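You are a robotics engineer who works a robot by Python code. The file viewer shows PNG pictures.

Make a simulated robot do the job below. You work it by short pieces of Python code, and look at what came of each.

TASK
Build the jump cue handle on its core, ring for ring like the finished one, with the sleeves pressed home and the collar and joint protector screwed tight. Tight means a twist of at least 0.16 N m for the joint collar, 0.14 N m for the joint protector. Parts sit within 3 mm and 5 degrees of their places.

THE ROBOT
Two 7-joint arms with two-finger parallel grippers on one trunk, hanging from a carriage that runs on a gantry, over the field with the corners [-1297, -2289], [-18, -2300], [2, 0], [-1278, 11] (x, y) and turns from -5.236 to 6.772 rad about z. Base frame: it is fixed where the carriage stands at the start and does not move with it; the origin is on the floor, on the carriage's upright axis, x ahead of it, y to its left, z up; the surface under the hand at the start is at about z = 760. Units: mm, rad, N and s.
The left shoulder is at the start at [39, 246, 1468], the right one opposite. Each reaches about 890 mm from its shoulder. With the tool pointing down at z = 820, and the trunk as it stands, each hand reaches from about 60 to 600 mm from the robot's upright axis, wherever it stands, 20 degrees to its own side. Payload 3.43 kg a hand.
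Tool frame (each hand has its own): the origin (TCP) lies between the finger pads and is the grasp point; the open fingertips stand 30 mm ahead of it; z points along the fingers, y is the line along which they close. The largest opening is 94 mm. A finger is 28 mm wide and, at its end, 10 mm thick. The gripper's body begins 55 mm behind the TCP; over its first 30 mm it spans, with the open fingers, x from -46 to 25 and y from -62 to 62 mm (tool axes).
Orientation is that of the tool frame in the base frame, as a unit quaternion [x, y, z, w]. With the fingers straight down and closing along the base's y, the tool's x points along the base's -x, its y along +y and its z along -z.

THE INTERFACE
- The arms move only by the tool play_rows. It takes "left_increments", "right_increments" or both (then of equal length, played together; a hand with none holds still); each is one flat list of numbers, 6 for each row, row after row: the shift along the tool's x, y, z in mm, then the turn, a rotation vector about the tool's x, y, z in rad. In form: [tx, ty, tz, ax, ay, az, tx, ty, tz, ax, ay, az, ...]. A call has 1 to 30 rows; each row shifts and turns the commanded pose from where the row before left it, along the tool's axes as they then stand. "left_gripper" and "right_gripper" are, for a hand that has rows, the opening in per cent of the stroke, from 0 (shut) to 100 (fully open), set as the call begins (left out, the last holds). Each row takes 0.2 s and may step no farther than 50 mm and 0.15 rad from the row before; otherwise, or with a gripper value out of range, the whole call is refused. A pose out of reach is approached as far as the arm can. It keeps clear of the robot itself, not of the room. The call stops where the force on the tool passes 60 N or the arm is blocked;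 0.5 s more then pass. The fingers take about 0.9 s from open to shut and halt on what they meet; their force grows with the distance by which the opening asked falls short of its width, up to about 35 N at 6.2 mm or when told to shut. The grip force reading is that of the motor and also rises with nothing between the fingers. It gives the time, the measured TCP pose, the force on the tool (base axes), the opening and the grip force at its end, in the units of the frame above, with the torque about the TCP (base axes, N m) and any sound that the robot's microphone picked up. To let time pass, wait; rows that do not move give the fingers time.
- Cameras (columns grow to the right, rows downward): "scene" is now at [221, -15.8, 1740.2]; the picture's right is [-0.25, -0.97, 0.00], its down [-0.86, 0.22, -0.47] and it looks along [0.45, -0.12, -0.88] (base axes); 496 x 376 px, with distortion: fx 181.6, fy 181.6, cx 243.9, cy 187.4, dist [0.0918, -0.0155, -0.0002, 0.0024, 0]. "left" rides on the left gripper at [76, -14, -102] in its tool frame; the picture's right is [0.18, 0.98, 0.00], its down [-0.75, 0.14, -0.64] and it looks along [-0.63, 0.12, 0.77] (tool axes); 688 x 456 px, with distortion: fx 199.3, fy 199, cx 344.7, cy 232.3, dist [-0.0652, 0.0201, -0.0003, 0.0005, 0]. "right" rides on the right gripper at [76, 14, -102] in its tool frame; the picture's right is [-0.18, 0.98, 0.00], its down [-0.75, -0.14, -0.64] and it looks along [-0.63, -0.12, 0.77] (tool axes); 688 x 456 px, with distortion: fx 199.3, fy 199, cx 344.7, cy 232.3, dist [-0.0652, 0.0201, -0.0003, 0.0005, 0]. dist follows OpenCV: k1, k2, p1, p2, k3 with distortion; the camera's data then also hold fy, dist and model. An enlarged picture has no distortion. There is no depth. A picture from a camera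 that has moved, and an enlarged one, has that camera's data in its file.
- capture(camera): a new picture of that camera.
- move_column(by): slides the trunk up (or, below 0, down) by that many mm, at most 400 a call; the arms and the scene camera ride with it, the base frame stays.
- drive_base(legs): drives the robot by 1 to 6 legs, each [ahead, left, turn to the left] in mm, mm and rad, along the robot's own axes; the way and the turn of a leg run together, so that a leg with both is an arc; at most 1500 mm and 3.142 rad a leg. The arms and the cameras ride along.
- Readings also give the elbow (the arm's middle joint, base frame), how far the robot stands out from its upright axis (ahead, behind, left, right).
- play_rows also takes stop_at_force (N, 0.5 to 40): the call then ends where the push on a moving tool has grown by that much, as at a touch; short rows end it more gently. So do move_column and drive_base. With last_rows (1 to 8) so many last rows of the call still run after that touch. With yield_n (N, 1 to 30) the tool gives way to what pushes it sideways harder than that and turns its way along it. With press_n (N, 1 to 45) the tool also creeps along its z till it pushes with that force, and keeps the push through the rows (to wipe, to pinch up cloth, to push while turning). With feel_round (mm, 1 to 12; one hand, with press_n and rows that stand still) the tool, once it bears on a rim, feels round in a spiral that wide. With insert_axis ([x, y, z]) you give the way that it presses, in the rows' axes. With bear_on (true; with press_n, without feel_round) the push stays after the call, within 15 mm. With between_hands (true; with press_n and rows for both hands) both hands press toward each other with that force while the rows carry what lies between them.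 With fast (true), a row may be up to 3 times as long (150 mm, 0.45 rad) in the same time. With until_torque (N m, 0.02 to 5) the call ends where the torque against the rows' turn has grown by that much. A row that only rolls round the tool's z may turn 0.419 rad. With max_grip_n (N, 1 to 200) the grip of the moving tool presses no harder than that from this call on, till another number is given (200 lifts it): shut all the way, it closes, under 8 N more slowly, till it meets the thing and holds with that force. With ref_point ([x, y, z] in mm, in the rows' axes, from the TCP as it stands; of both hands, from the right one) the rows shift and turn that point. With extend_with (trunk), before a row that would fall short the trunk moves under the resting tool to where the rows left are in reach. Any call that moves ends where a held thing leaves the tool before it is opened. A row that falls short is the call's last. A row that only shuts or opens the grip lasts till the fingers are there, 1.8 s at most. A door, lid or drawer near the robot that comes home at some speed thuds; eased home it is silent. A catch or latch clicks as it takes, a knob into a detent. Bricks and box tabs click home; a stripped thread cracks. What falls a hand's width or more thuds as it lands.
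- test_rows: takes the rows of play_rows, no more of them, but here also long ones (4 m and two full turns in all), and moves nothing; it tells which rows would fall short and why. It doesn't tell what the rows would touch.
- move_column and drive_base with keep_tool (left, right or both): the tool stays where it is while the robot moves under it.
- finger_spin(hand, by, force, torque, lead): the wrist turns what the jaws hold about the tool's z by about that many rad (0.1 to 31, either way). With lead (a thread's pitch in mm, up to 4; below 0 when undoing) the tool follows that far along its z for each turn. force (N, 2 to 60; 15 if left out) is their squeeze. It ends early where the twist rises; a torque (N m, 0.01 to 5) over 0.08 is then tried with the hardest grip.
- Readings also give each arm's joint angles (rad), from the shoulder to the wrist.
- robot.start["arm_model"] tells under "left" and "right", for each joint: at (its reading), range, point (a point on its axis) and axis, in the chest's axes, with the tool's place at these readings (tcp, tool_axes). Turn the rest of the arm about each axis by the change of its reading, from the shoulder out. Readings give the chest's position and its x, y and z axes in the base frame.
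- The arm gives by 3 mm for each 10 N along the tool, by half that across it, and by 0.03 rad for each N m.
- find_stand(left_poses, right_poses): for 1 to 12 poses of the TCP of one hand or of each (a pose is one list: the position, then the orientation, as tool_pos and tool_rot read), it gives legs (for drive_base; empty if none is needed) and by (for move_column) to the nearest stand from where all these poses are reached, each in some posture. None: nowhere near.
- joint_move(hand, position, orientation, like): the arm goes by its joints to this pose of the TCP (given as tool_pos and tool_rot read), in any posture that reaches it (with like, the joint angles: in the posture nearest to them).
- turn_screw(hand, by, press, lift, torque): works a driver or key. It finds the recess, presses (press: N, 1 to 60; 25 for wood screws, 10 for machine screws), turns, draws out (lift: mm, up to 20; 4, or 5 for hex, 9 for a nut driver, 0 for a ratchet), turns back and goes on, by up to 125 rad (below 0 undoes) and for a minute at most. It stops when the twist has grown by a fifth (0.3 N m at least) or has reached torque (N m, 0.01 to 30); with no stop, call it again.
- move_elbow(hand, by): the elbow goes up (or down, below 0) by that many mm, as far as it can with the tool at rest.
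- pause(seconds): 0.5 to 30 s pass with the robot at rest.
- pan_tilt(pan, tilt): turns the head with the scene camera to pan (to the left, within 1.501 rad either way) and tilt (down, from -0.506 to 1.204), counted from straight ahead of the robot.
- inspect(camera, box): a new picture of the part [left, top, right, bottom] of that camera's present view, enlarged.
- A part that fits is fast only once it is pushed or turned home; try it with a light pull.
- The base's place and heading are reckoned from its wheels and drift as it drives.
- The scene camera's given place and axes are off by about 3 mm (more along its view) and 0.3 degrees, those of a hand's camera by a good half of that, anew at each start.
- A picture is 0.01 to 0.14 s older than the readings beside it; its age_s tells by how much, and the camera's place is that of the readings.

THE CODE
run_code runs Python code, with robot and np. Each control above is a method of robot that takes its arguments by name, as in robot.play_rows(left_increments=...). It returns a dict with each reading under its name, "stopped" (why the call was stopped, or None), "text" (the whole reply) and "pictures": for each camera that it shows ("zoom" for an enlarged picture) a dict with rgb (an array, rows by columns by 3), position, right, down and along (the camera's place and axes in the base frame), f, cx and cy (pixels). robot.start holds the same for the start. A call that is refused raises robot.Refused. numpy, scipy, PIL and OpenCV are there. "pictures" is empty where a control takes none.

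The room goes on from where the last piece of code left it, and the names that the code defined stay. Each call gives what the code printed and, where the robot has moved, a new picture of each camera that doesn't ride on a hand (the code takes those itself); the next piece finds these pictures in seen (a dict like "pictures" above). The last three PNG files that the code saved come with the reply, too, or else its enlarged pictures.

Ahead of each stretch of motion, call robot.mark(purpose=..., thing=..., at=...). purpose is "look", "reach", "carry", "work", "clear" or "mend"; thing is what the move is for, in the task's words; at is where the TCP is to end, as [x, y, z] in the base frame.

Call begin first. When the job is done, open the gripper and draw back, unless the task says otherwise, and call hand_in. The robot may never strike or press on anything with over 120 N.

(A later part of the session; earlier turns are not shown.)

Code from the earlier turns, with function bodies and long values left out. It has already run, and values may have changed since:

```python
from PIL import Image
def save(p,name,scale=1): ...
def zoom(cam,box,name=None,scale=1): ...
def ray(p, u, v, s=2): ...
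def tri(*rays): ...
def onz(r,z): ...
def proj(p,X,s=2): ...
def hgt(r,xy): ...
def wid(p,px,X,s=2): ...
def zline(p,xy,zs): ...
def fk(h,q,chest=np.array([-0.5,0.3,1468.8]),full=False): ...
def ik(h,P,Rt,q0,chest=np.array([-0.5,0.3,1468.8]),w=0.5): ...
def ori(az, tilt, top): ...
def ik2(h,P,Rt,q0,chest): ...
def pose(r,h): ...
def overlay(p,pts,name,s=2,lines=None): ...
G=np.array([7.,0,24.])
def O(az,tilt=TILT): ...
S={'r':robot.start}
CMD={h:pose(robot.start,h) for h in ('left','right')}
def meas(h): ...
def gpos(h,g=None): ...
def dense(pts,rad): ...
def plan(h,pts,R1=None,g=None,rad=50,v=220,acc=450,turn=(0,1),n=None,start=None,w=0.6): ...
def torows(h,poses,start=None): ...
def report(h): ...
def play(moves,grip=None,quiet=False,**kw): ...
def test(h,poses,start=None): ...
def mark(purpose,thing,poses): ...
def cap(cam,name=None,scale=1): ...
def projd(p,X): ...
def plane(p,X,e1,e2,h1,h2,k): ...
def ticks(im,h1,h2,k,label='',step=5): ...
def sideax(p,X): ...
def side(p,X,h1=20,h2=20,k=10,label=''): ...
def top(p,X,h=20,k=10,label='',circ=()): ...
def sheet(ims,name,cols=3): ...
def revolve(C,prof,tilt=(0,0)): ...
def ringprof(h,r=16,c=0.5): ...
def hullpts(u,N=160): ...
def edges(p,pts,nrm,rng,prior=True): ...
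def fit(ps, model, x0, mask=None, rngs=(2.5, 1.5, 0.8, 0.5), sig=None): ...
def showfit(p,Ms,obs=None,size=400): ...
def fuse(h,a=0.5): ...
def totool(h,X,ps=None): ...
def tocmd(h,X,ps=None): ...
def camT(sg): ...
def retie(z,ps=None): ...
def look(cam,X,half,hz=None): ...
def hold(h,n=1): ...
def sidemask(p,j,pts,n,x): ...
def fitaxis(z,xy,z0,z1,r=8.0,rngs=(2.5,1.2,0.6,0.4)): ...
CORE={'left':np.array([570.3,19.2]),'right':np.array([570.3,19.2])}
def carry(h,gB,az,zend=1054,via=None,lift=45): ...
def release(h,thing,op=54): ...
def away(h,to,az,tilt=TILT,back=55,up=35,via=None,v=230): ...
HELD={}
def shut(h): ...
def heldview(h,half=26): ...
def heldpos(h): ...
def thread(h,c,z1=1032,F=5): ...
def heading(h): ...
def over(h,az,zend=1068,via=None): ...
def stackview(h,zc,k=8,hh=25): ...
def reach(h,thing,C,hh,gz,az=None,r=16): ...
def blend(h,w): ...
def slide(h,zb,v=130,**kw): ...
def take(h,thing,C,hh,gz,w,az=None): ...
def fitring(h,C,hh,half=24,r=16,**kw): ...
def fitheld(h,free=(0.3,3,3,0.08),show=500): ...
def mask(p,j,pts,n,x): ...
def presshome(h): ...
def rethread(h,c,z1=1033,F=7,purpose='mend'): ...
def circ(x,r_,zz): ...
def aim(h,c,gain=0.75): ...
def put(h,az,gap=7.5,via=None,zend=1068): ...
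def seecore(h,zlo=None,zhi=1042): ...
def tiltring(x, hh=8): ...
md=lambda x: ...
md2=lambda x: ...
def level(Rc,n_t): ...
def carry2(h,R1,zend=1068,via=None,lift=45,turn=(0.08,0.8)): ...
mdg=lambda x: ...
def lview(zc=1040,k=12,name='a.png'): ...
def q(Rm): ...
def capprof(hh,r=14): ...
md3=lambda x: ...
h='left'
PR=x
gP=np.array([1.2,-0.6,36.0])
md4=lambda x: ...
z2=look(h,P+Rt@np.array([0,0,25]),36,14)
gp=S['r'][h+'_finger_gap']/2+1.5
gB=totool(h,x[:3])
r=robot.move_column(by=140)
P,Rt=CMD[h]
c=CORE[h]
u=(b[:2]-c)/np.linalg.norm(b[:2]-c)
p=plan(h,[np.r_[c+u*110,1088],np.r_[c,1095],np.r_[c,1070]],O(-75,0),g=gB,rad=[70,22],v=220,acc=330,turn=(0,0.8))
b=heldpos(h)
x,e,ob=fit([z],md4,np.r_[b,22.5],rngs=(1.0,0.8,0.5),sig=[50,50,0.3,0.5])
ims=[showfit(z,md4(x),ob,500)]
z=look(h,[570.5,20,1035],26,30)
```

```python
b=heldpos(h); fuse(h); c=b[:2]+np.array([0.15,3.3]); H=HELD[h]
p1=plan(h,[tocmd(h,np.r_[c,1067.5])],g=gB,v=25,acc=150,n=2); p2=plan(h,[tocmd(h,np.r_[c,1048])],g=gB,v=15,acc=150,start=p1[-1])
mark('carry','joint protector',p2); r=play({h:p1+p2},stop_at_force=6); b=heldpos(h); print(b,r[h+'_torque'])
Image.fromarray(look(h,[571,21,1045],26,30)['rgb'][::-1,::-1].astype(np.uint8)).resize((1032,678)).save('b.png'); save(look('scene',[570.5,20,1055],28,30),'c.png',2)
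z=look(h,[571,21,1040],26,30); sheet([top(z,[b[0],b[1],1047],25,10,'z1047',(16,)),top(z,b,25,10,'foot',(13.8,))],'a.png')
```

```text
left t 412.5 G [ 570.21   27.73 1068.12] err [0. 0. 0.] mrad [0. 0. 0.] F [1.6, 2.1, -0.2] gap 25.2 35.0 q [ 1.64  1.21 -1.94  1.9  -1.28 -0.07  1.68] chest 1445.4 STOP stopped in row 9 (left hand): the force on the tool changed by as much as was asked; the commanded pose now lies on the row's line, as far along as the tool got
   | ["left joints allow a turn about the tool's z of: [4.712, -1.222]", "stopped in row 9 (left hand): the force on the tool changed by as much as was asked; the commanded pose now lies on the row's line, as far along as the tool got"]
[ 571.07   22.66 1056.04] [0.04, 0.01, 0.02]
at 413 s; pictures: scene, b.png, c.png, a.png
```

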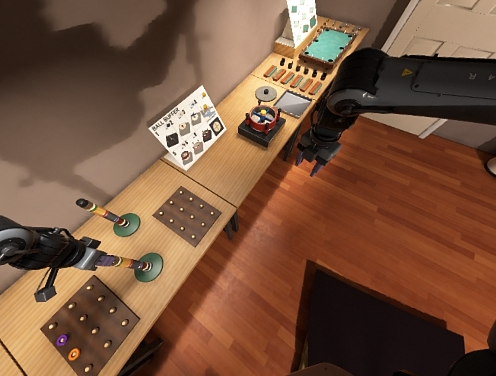

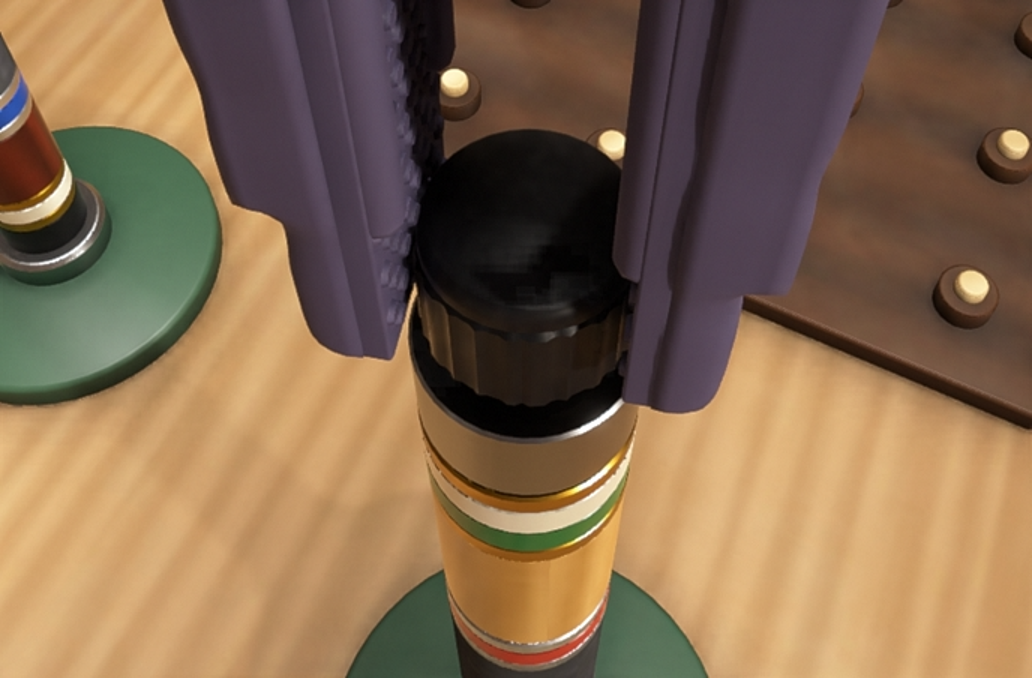

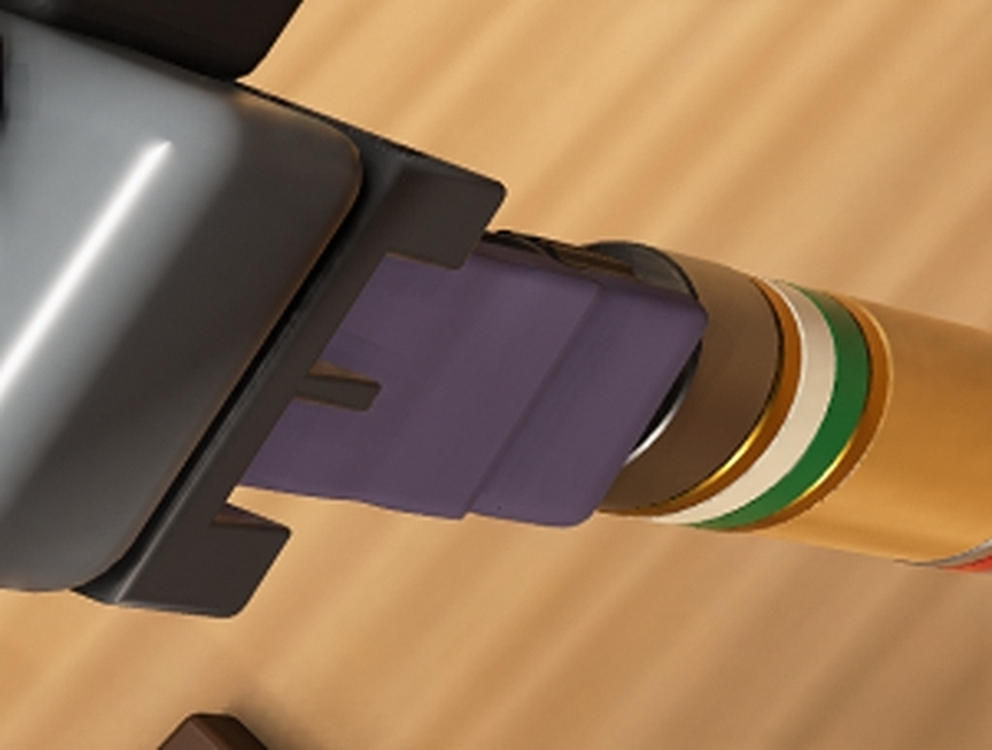

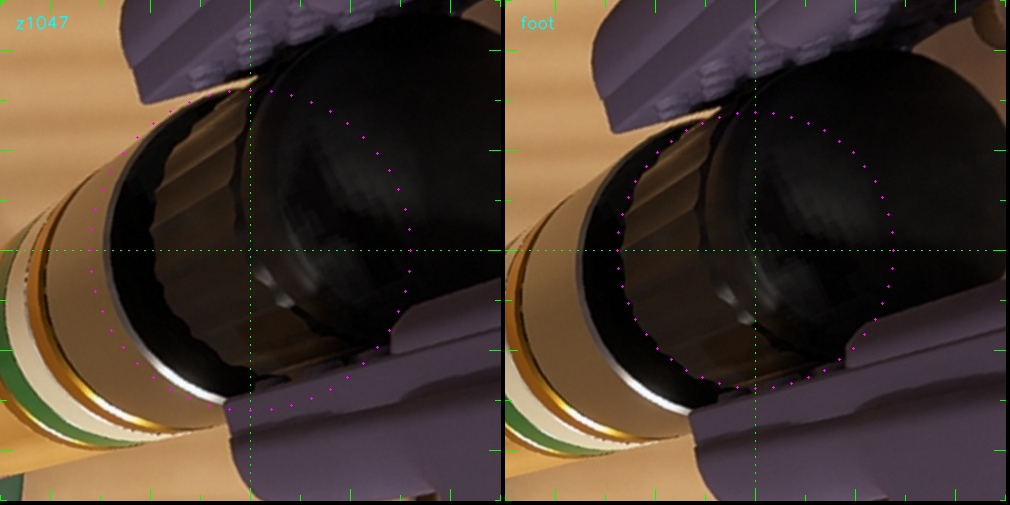

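```python
P,Rt=meas(h); robot.mark(purpose='work',thing='joint protector',at=[float(P[0]),float(P[1]),float(P[2]-6)])
r=robot.finger_spin(hand='left',by=31,force=15,torque=0.2,lead=1.25); S['r']=r; CMD[h]=meas(h); print(r['text']); print(r['stopped'])
Image.fromarray(look(h,[571,21,1045],26,30)['rgb'][::-1,::-1].astype(np.uint8)).resize((1032,678)).save('b.png'); save(look('scene',[570.5,20,1055],28,30),'c.png',2)
```

```text
time: 473.1
left_tool_pos: [571.8, 21.3, 1086.9]
left_tool_rot: [-0.3, 0.954, -0.007, 0.001]
left_force: [1.3, -0.7, -0.5]
left_mean force: [0.02, 0.01, 0.03]
left_torque: [-0.01, -0.02, 0.01]
left_finger_gap: 40.8
left_grasp_force: 0.0
left_joint angles: [1.112, 1.222, -1.295, 1.869, -1.45, -0.195, -2.758]
left_elbow: [498.0, 297.5, 1387.4]
right_tool_pos: [171.4, -548.7, 1244.8]
right_tool_rot: [-0.63, 0.777, -0.002, 0.0]
right_force: [0.1, 0.6, -0.6]
right_mean force: [-0.01, 0.09, -0.06]
right_torque: [-0.07, 0.0, 0.02]
right_finger_gap: 47.2
right_grasp_force: 0.1
right_joint angles: [2.133, 0.773, -2.176, 1.787, -1.299, 0.339, 0.414]
right_elbow: [-111.8, -526.6, 1571.1]
trunk travel left (down, up): [-758.0, 23.0]
robot x, y, heading: [-4.8, 1.1, -0.731]
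stands out: [551.0, 94.0, 628.0, 548.0]
chest position: [-1.9, -0.7, 1446.7]
chest axes: [[0.7426, -0.6697, 0.0], [0.6697, 0.7426, 0.0], [0.0, 0.0, 1.0]]
head pan, tilt: [-0.25, 1.084]
fingers rolled: 20.071
strokes: 7
None
at 473 s; pictures: scene, b.png, c.png
```

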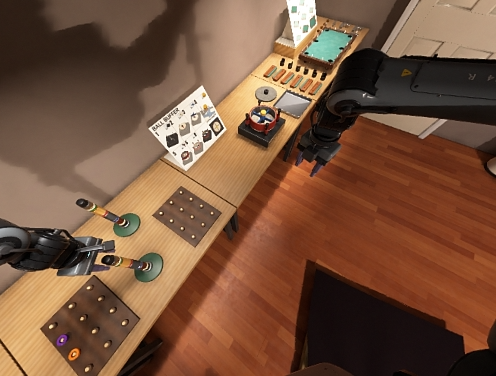

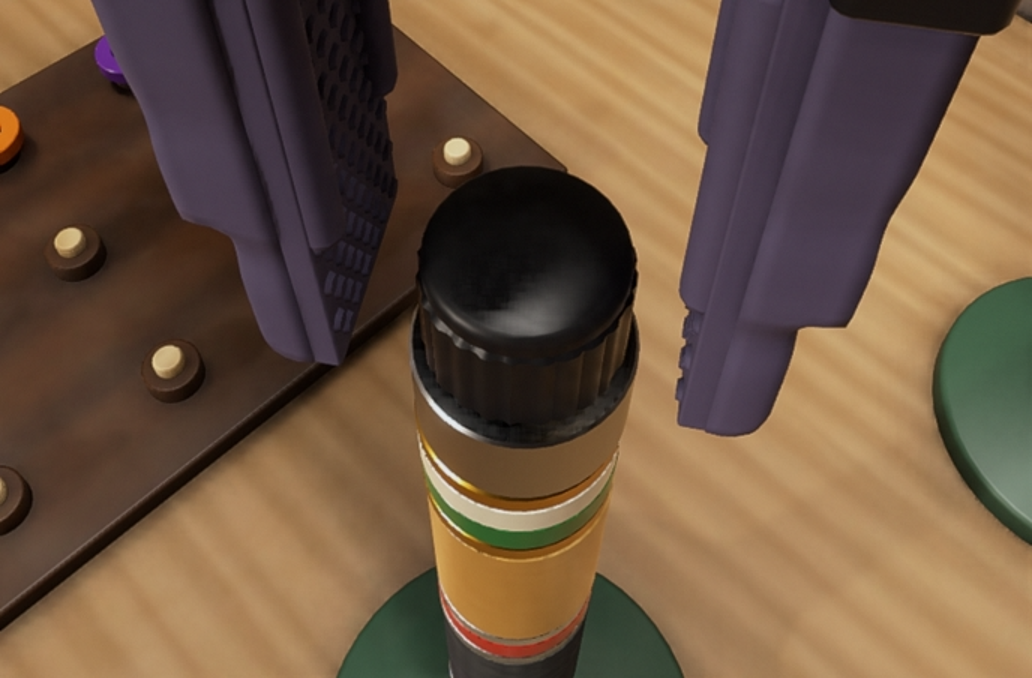

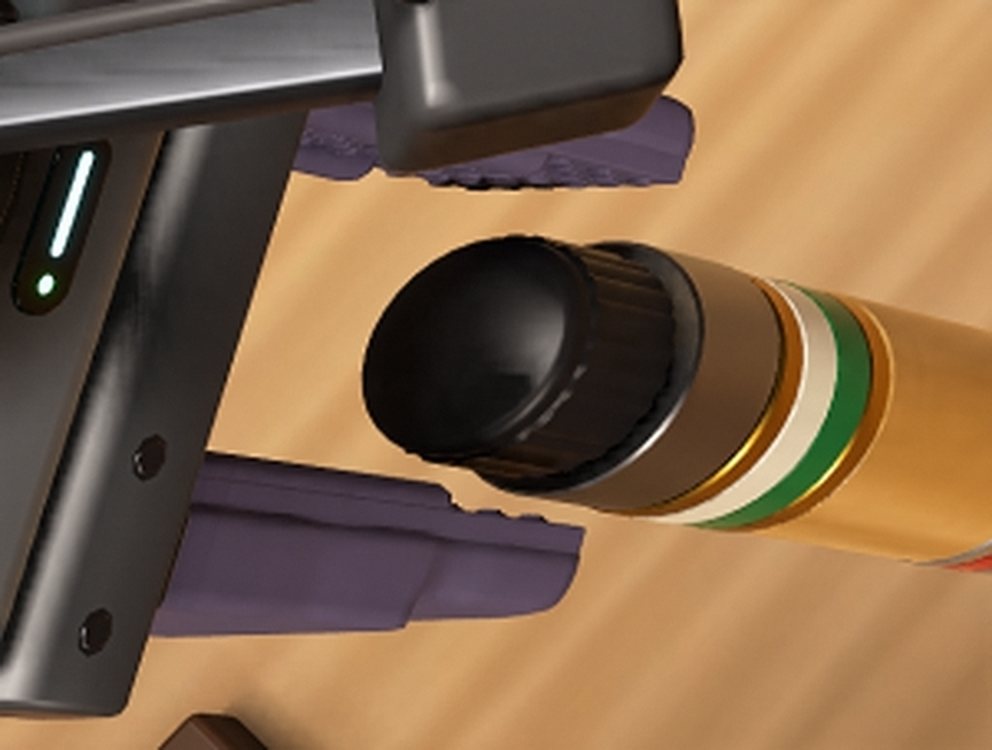

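```python
P,Rt=meas(h); robot.mark(purpose='work',thing='joint protector',at=[float(P[0]),float(P[1]),float(P[2]-2)])
r=robot.finger_spin(hand='left',by=16,force=15,torque=0.2,lead=1.25); S['r']=r; CMD[h]=meas(h); print(r['text']); print(r['stopped'])
Image.fromarray(look(h,[571,21,1045],26,30)['rgb'][::-1,::-1].astype(np.uint8)).resize((1032,678)).save('b.png'); save(look('scene',[570.5,20,1055],28,30),'c.png',2)
```

```text
time: 508.0
left_tool_pos: [572.7, 19.0, 1085.4]
left_tool_rot: [-0.536, 0.844, -0.002, 0.001]
left_force: [-0.2, -0.5, -0.1]
left_mean force: [0.09, -0.24, 0.28]
left_torque: [-0.02, -0.02, 0.02]
left_finger_gap: 40.8
left_grasp_force: 0.0
left_joint angles: [1.332, 1.222, -1.571, 1.873, -1.375, -0.148, -2.211]
left_elbow: [506.7, 289.3, 1410.0]
right_tool_pos: [171.4, -548.7, 1244.8]
right_tool_rot: [-0.63, 0.777, -0.002, 0.0]
right_force: [0.7, -0.4, 0.5]
right_mean force: [-0.08, 0.04, 0.23]
right_torque: [-0.02, 0.0, 0.01]
right_finger_gap: 47.2
right_grasp_force: 0.0
right_joint angles: [2.133, 0.773, -2.175, 1.787, -1.299, 0.34, 0.414]
right_elbow: [-113.2, -525.4, 1566.7]
trunk travel left (down, up): [-758.0, 23.0]
robot x, y, heading: [-4.8, 1.1, -0.731]
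stands out: [551.0, 94.0, 624.0, 548.0]
chest position: [-0.9, 0.2, 1444.7]
chest axes: [[0.7426, -0.6697, 0.0], [0.6697, 0.7426, 0.0], [0.0, 0.0, 1.0]]
head pan, tilt: [-0.25, 1.084]
fingers rolled: 4.974
strokes: 4
stopped: the twist at the wrist rose to the torque asked for
the twist at the wrist rose to the torque asked for
at 508 s; pictures: scene, b.png, c.png
```

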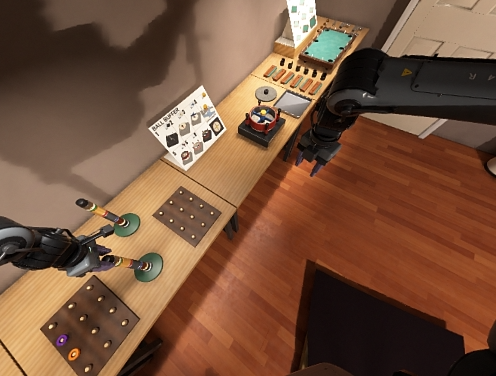

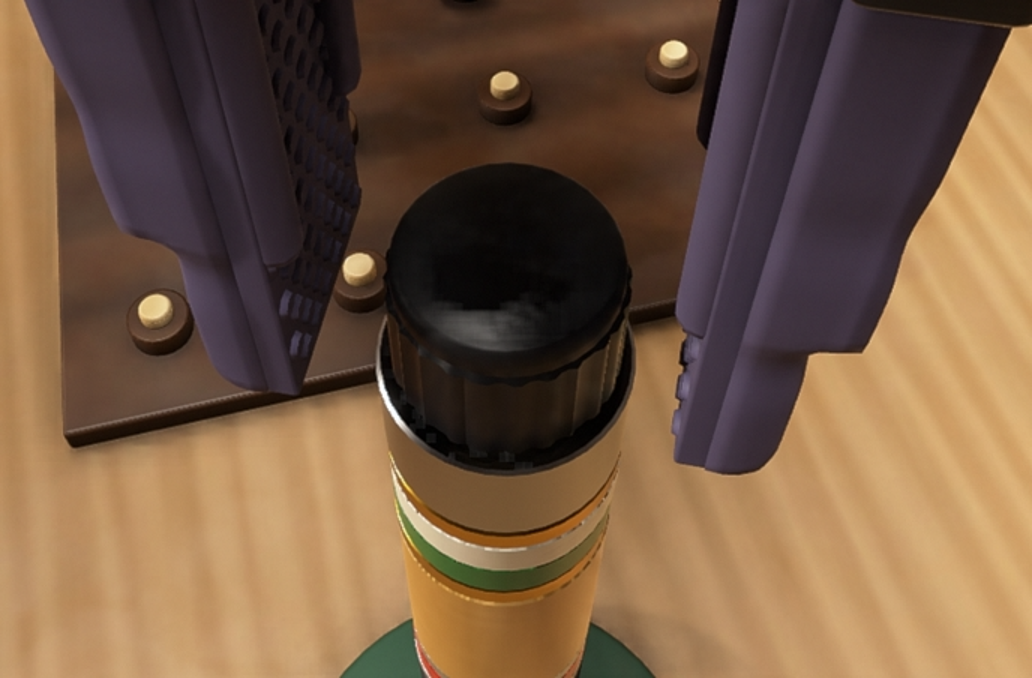

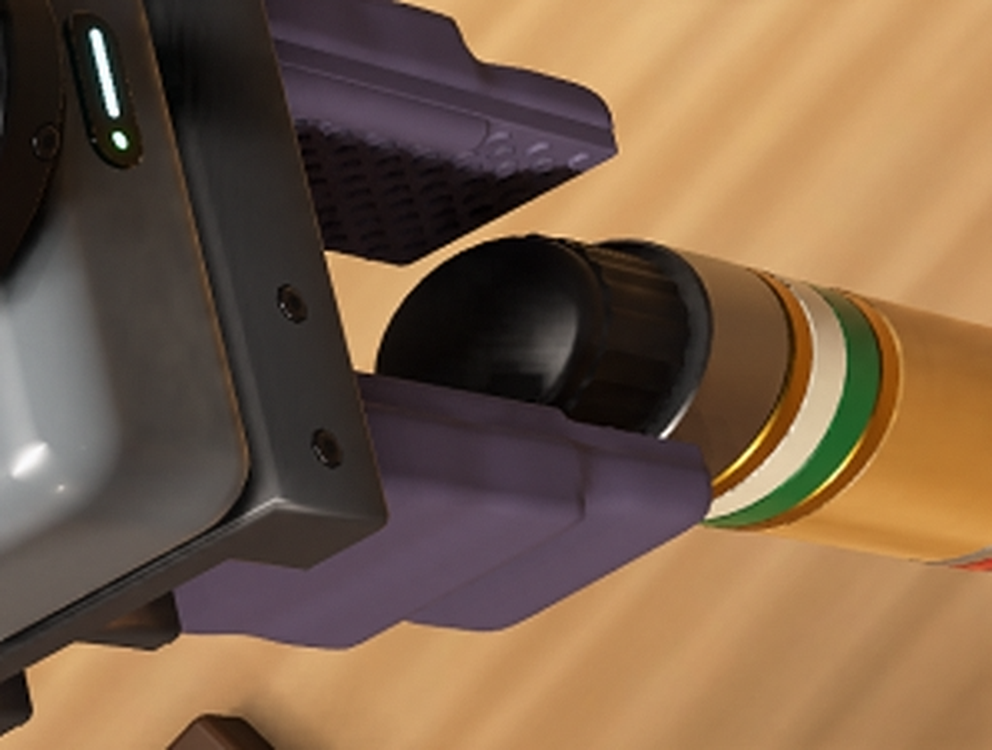

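```python
P,Rt=CMD[h]; g=P+Rt@G
p=plan(h,[g+[0,0,75],[600,250,1130]],rad=40,acc=400); print(test(h,p)); mark('clear','joint protector',p); play({h:p},{h:100})
ims=[]
for X in ([571,20],[816,-59]):
    ps=[]
    for zc in (1015,920,825):
        z=look('scene',X+[zc],22,62); ps.append(side(z,X+[zc],26,62,5))
    ims+=ps
sheet([ims[0],ims[3],ims[1],ims[4],ims[2],ims[5]],'a.png',6)
save(look('scene',[650,50,880],230,170),'b.png',2)
```

```text
left hand would fall short: row 6, 7, 8, 9, 10 (row 6: joint 3, 5 at its end (1 is at the shoulder); short by 20.0 mm and 0.0 rad; another posture of the arm reaches the last pose; with extend_with the robot looks for a place from which the rows are in reach)
left t 510.4 G [ 584.45  124.86 1132.22] err [ -15.48 -125.09    2.2 ] mrad [-2.75  0.61 -7.22] F [0.6, -0.8, 0.9] gap 93.9 0.1 q [ 2.03  1.54 -2.13  1.98 -1.46 -0.03 -2.42] chest 1452.9  
   | ['left hand out of reach, approached as far as the arm can: row 6 (row 6: joint 3, 5 at its end (1 is at the shoulder); short by 19.0 mm and 0.0 rad)', "left joints allow a turn about the tool's z of: [0.524, -5.411]"]
at 510 s; pictures: scene, a.png, b.png
```

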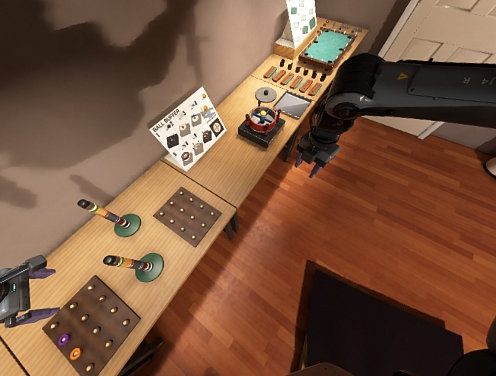

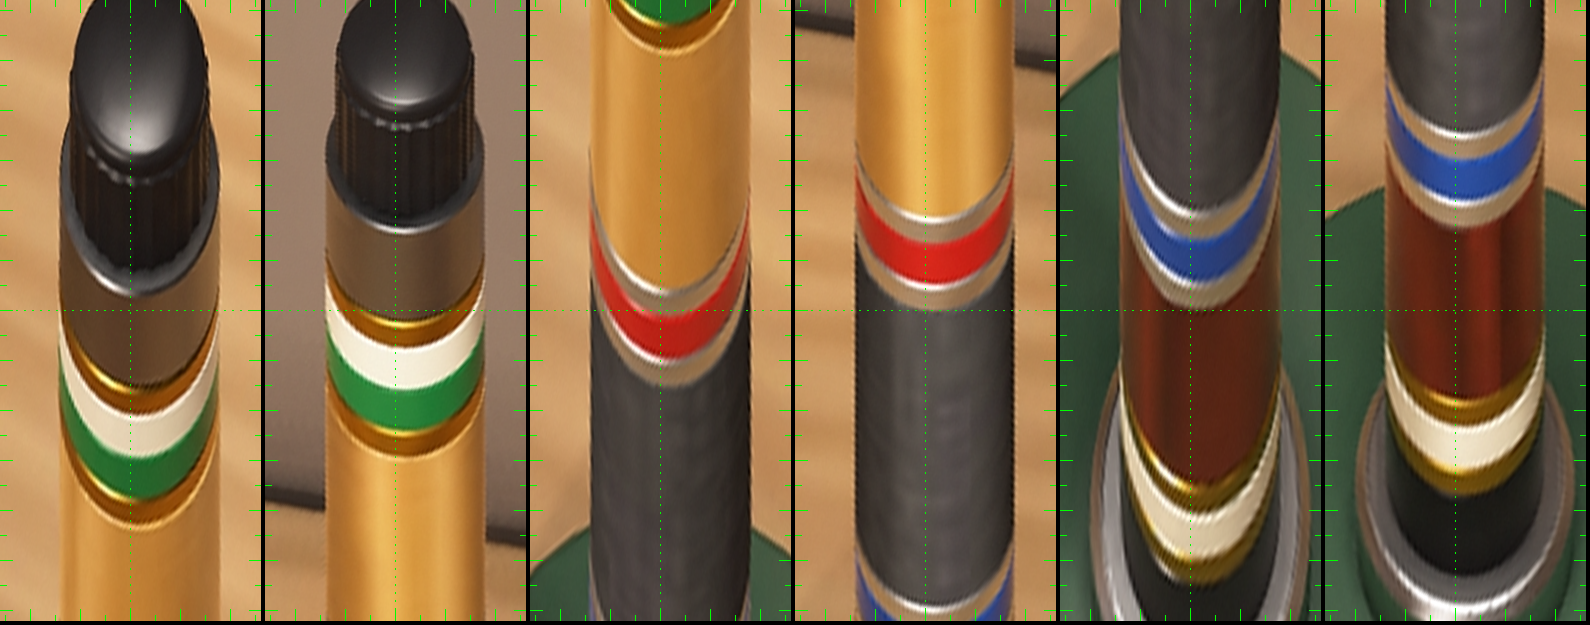

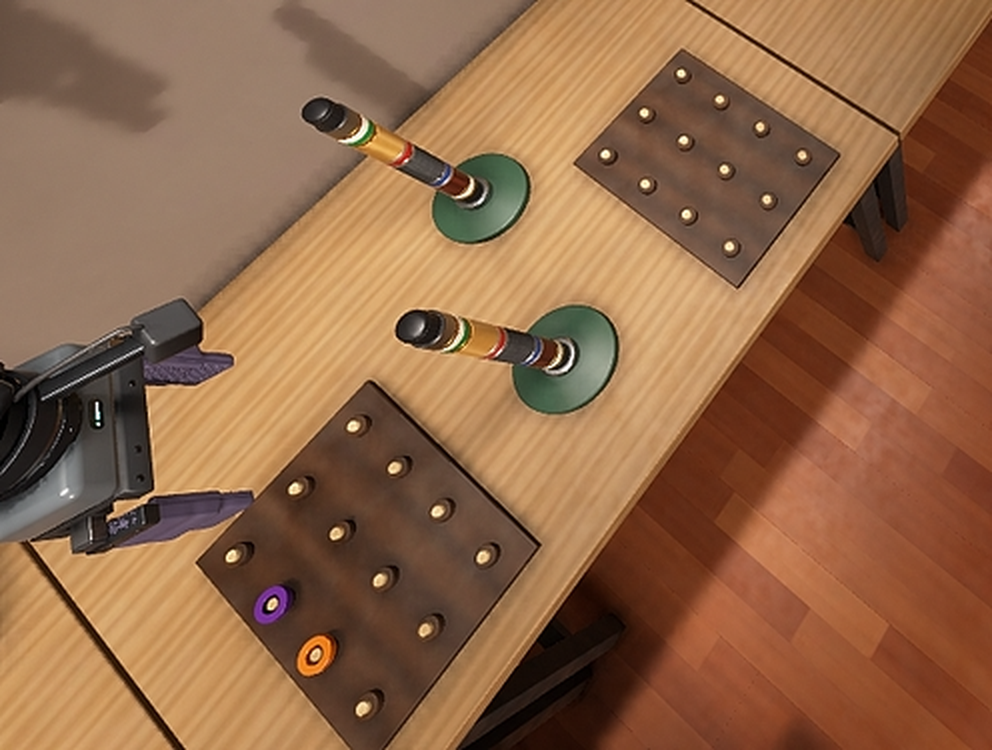

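Request:
hand_in()

```text
Handed in.
```

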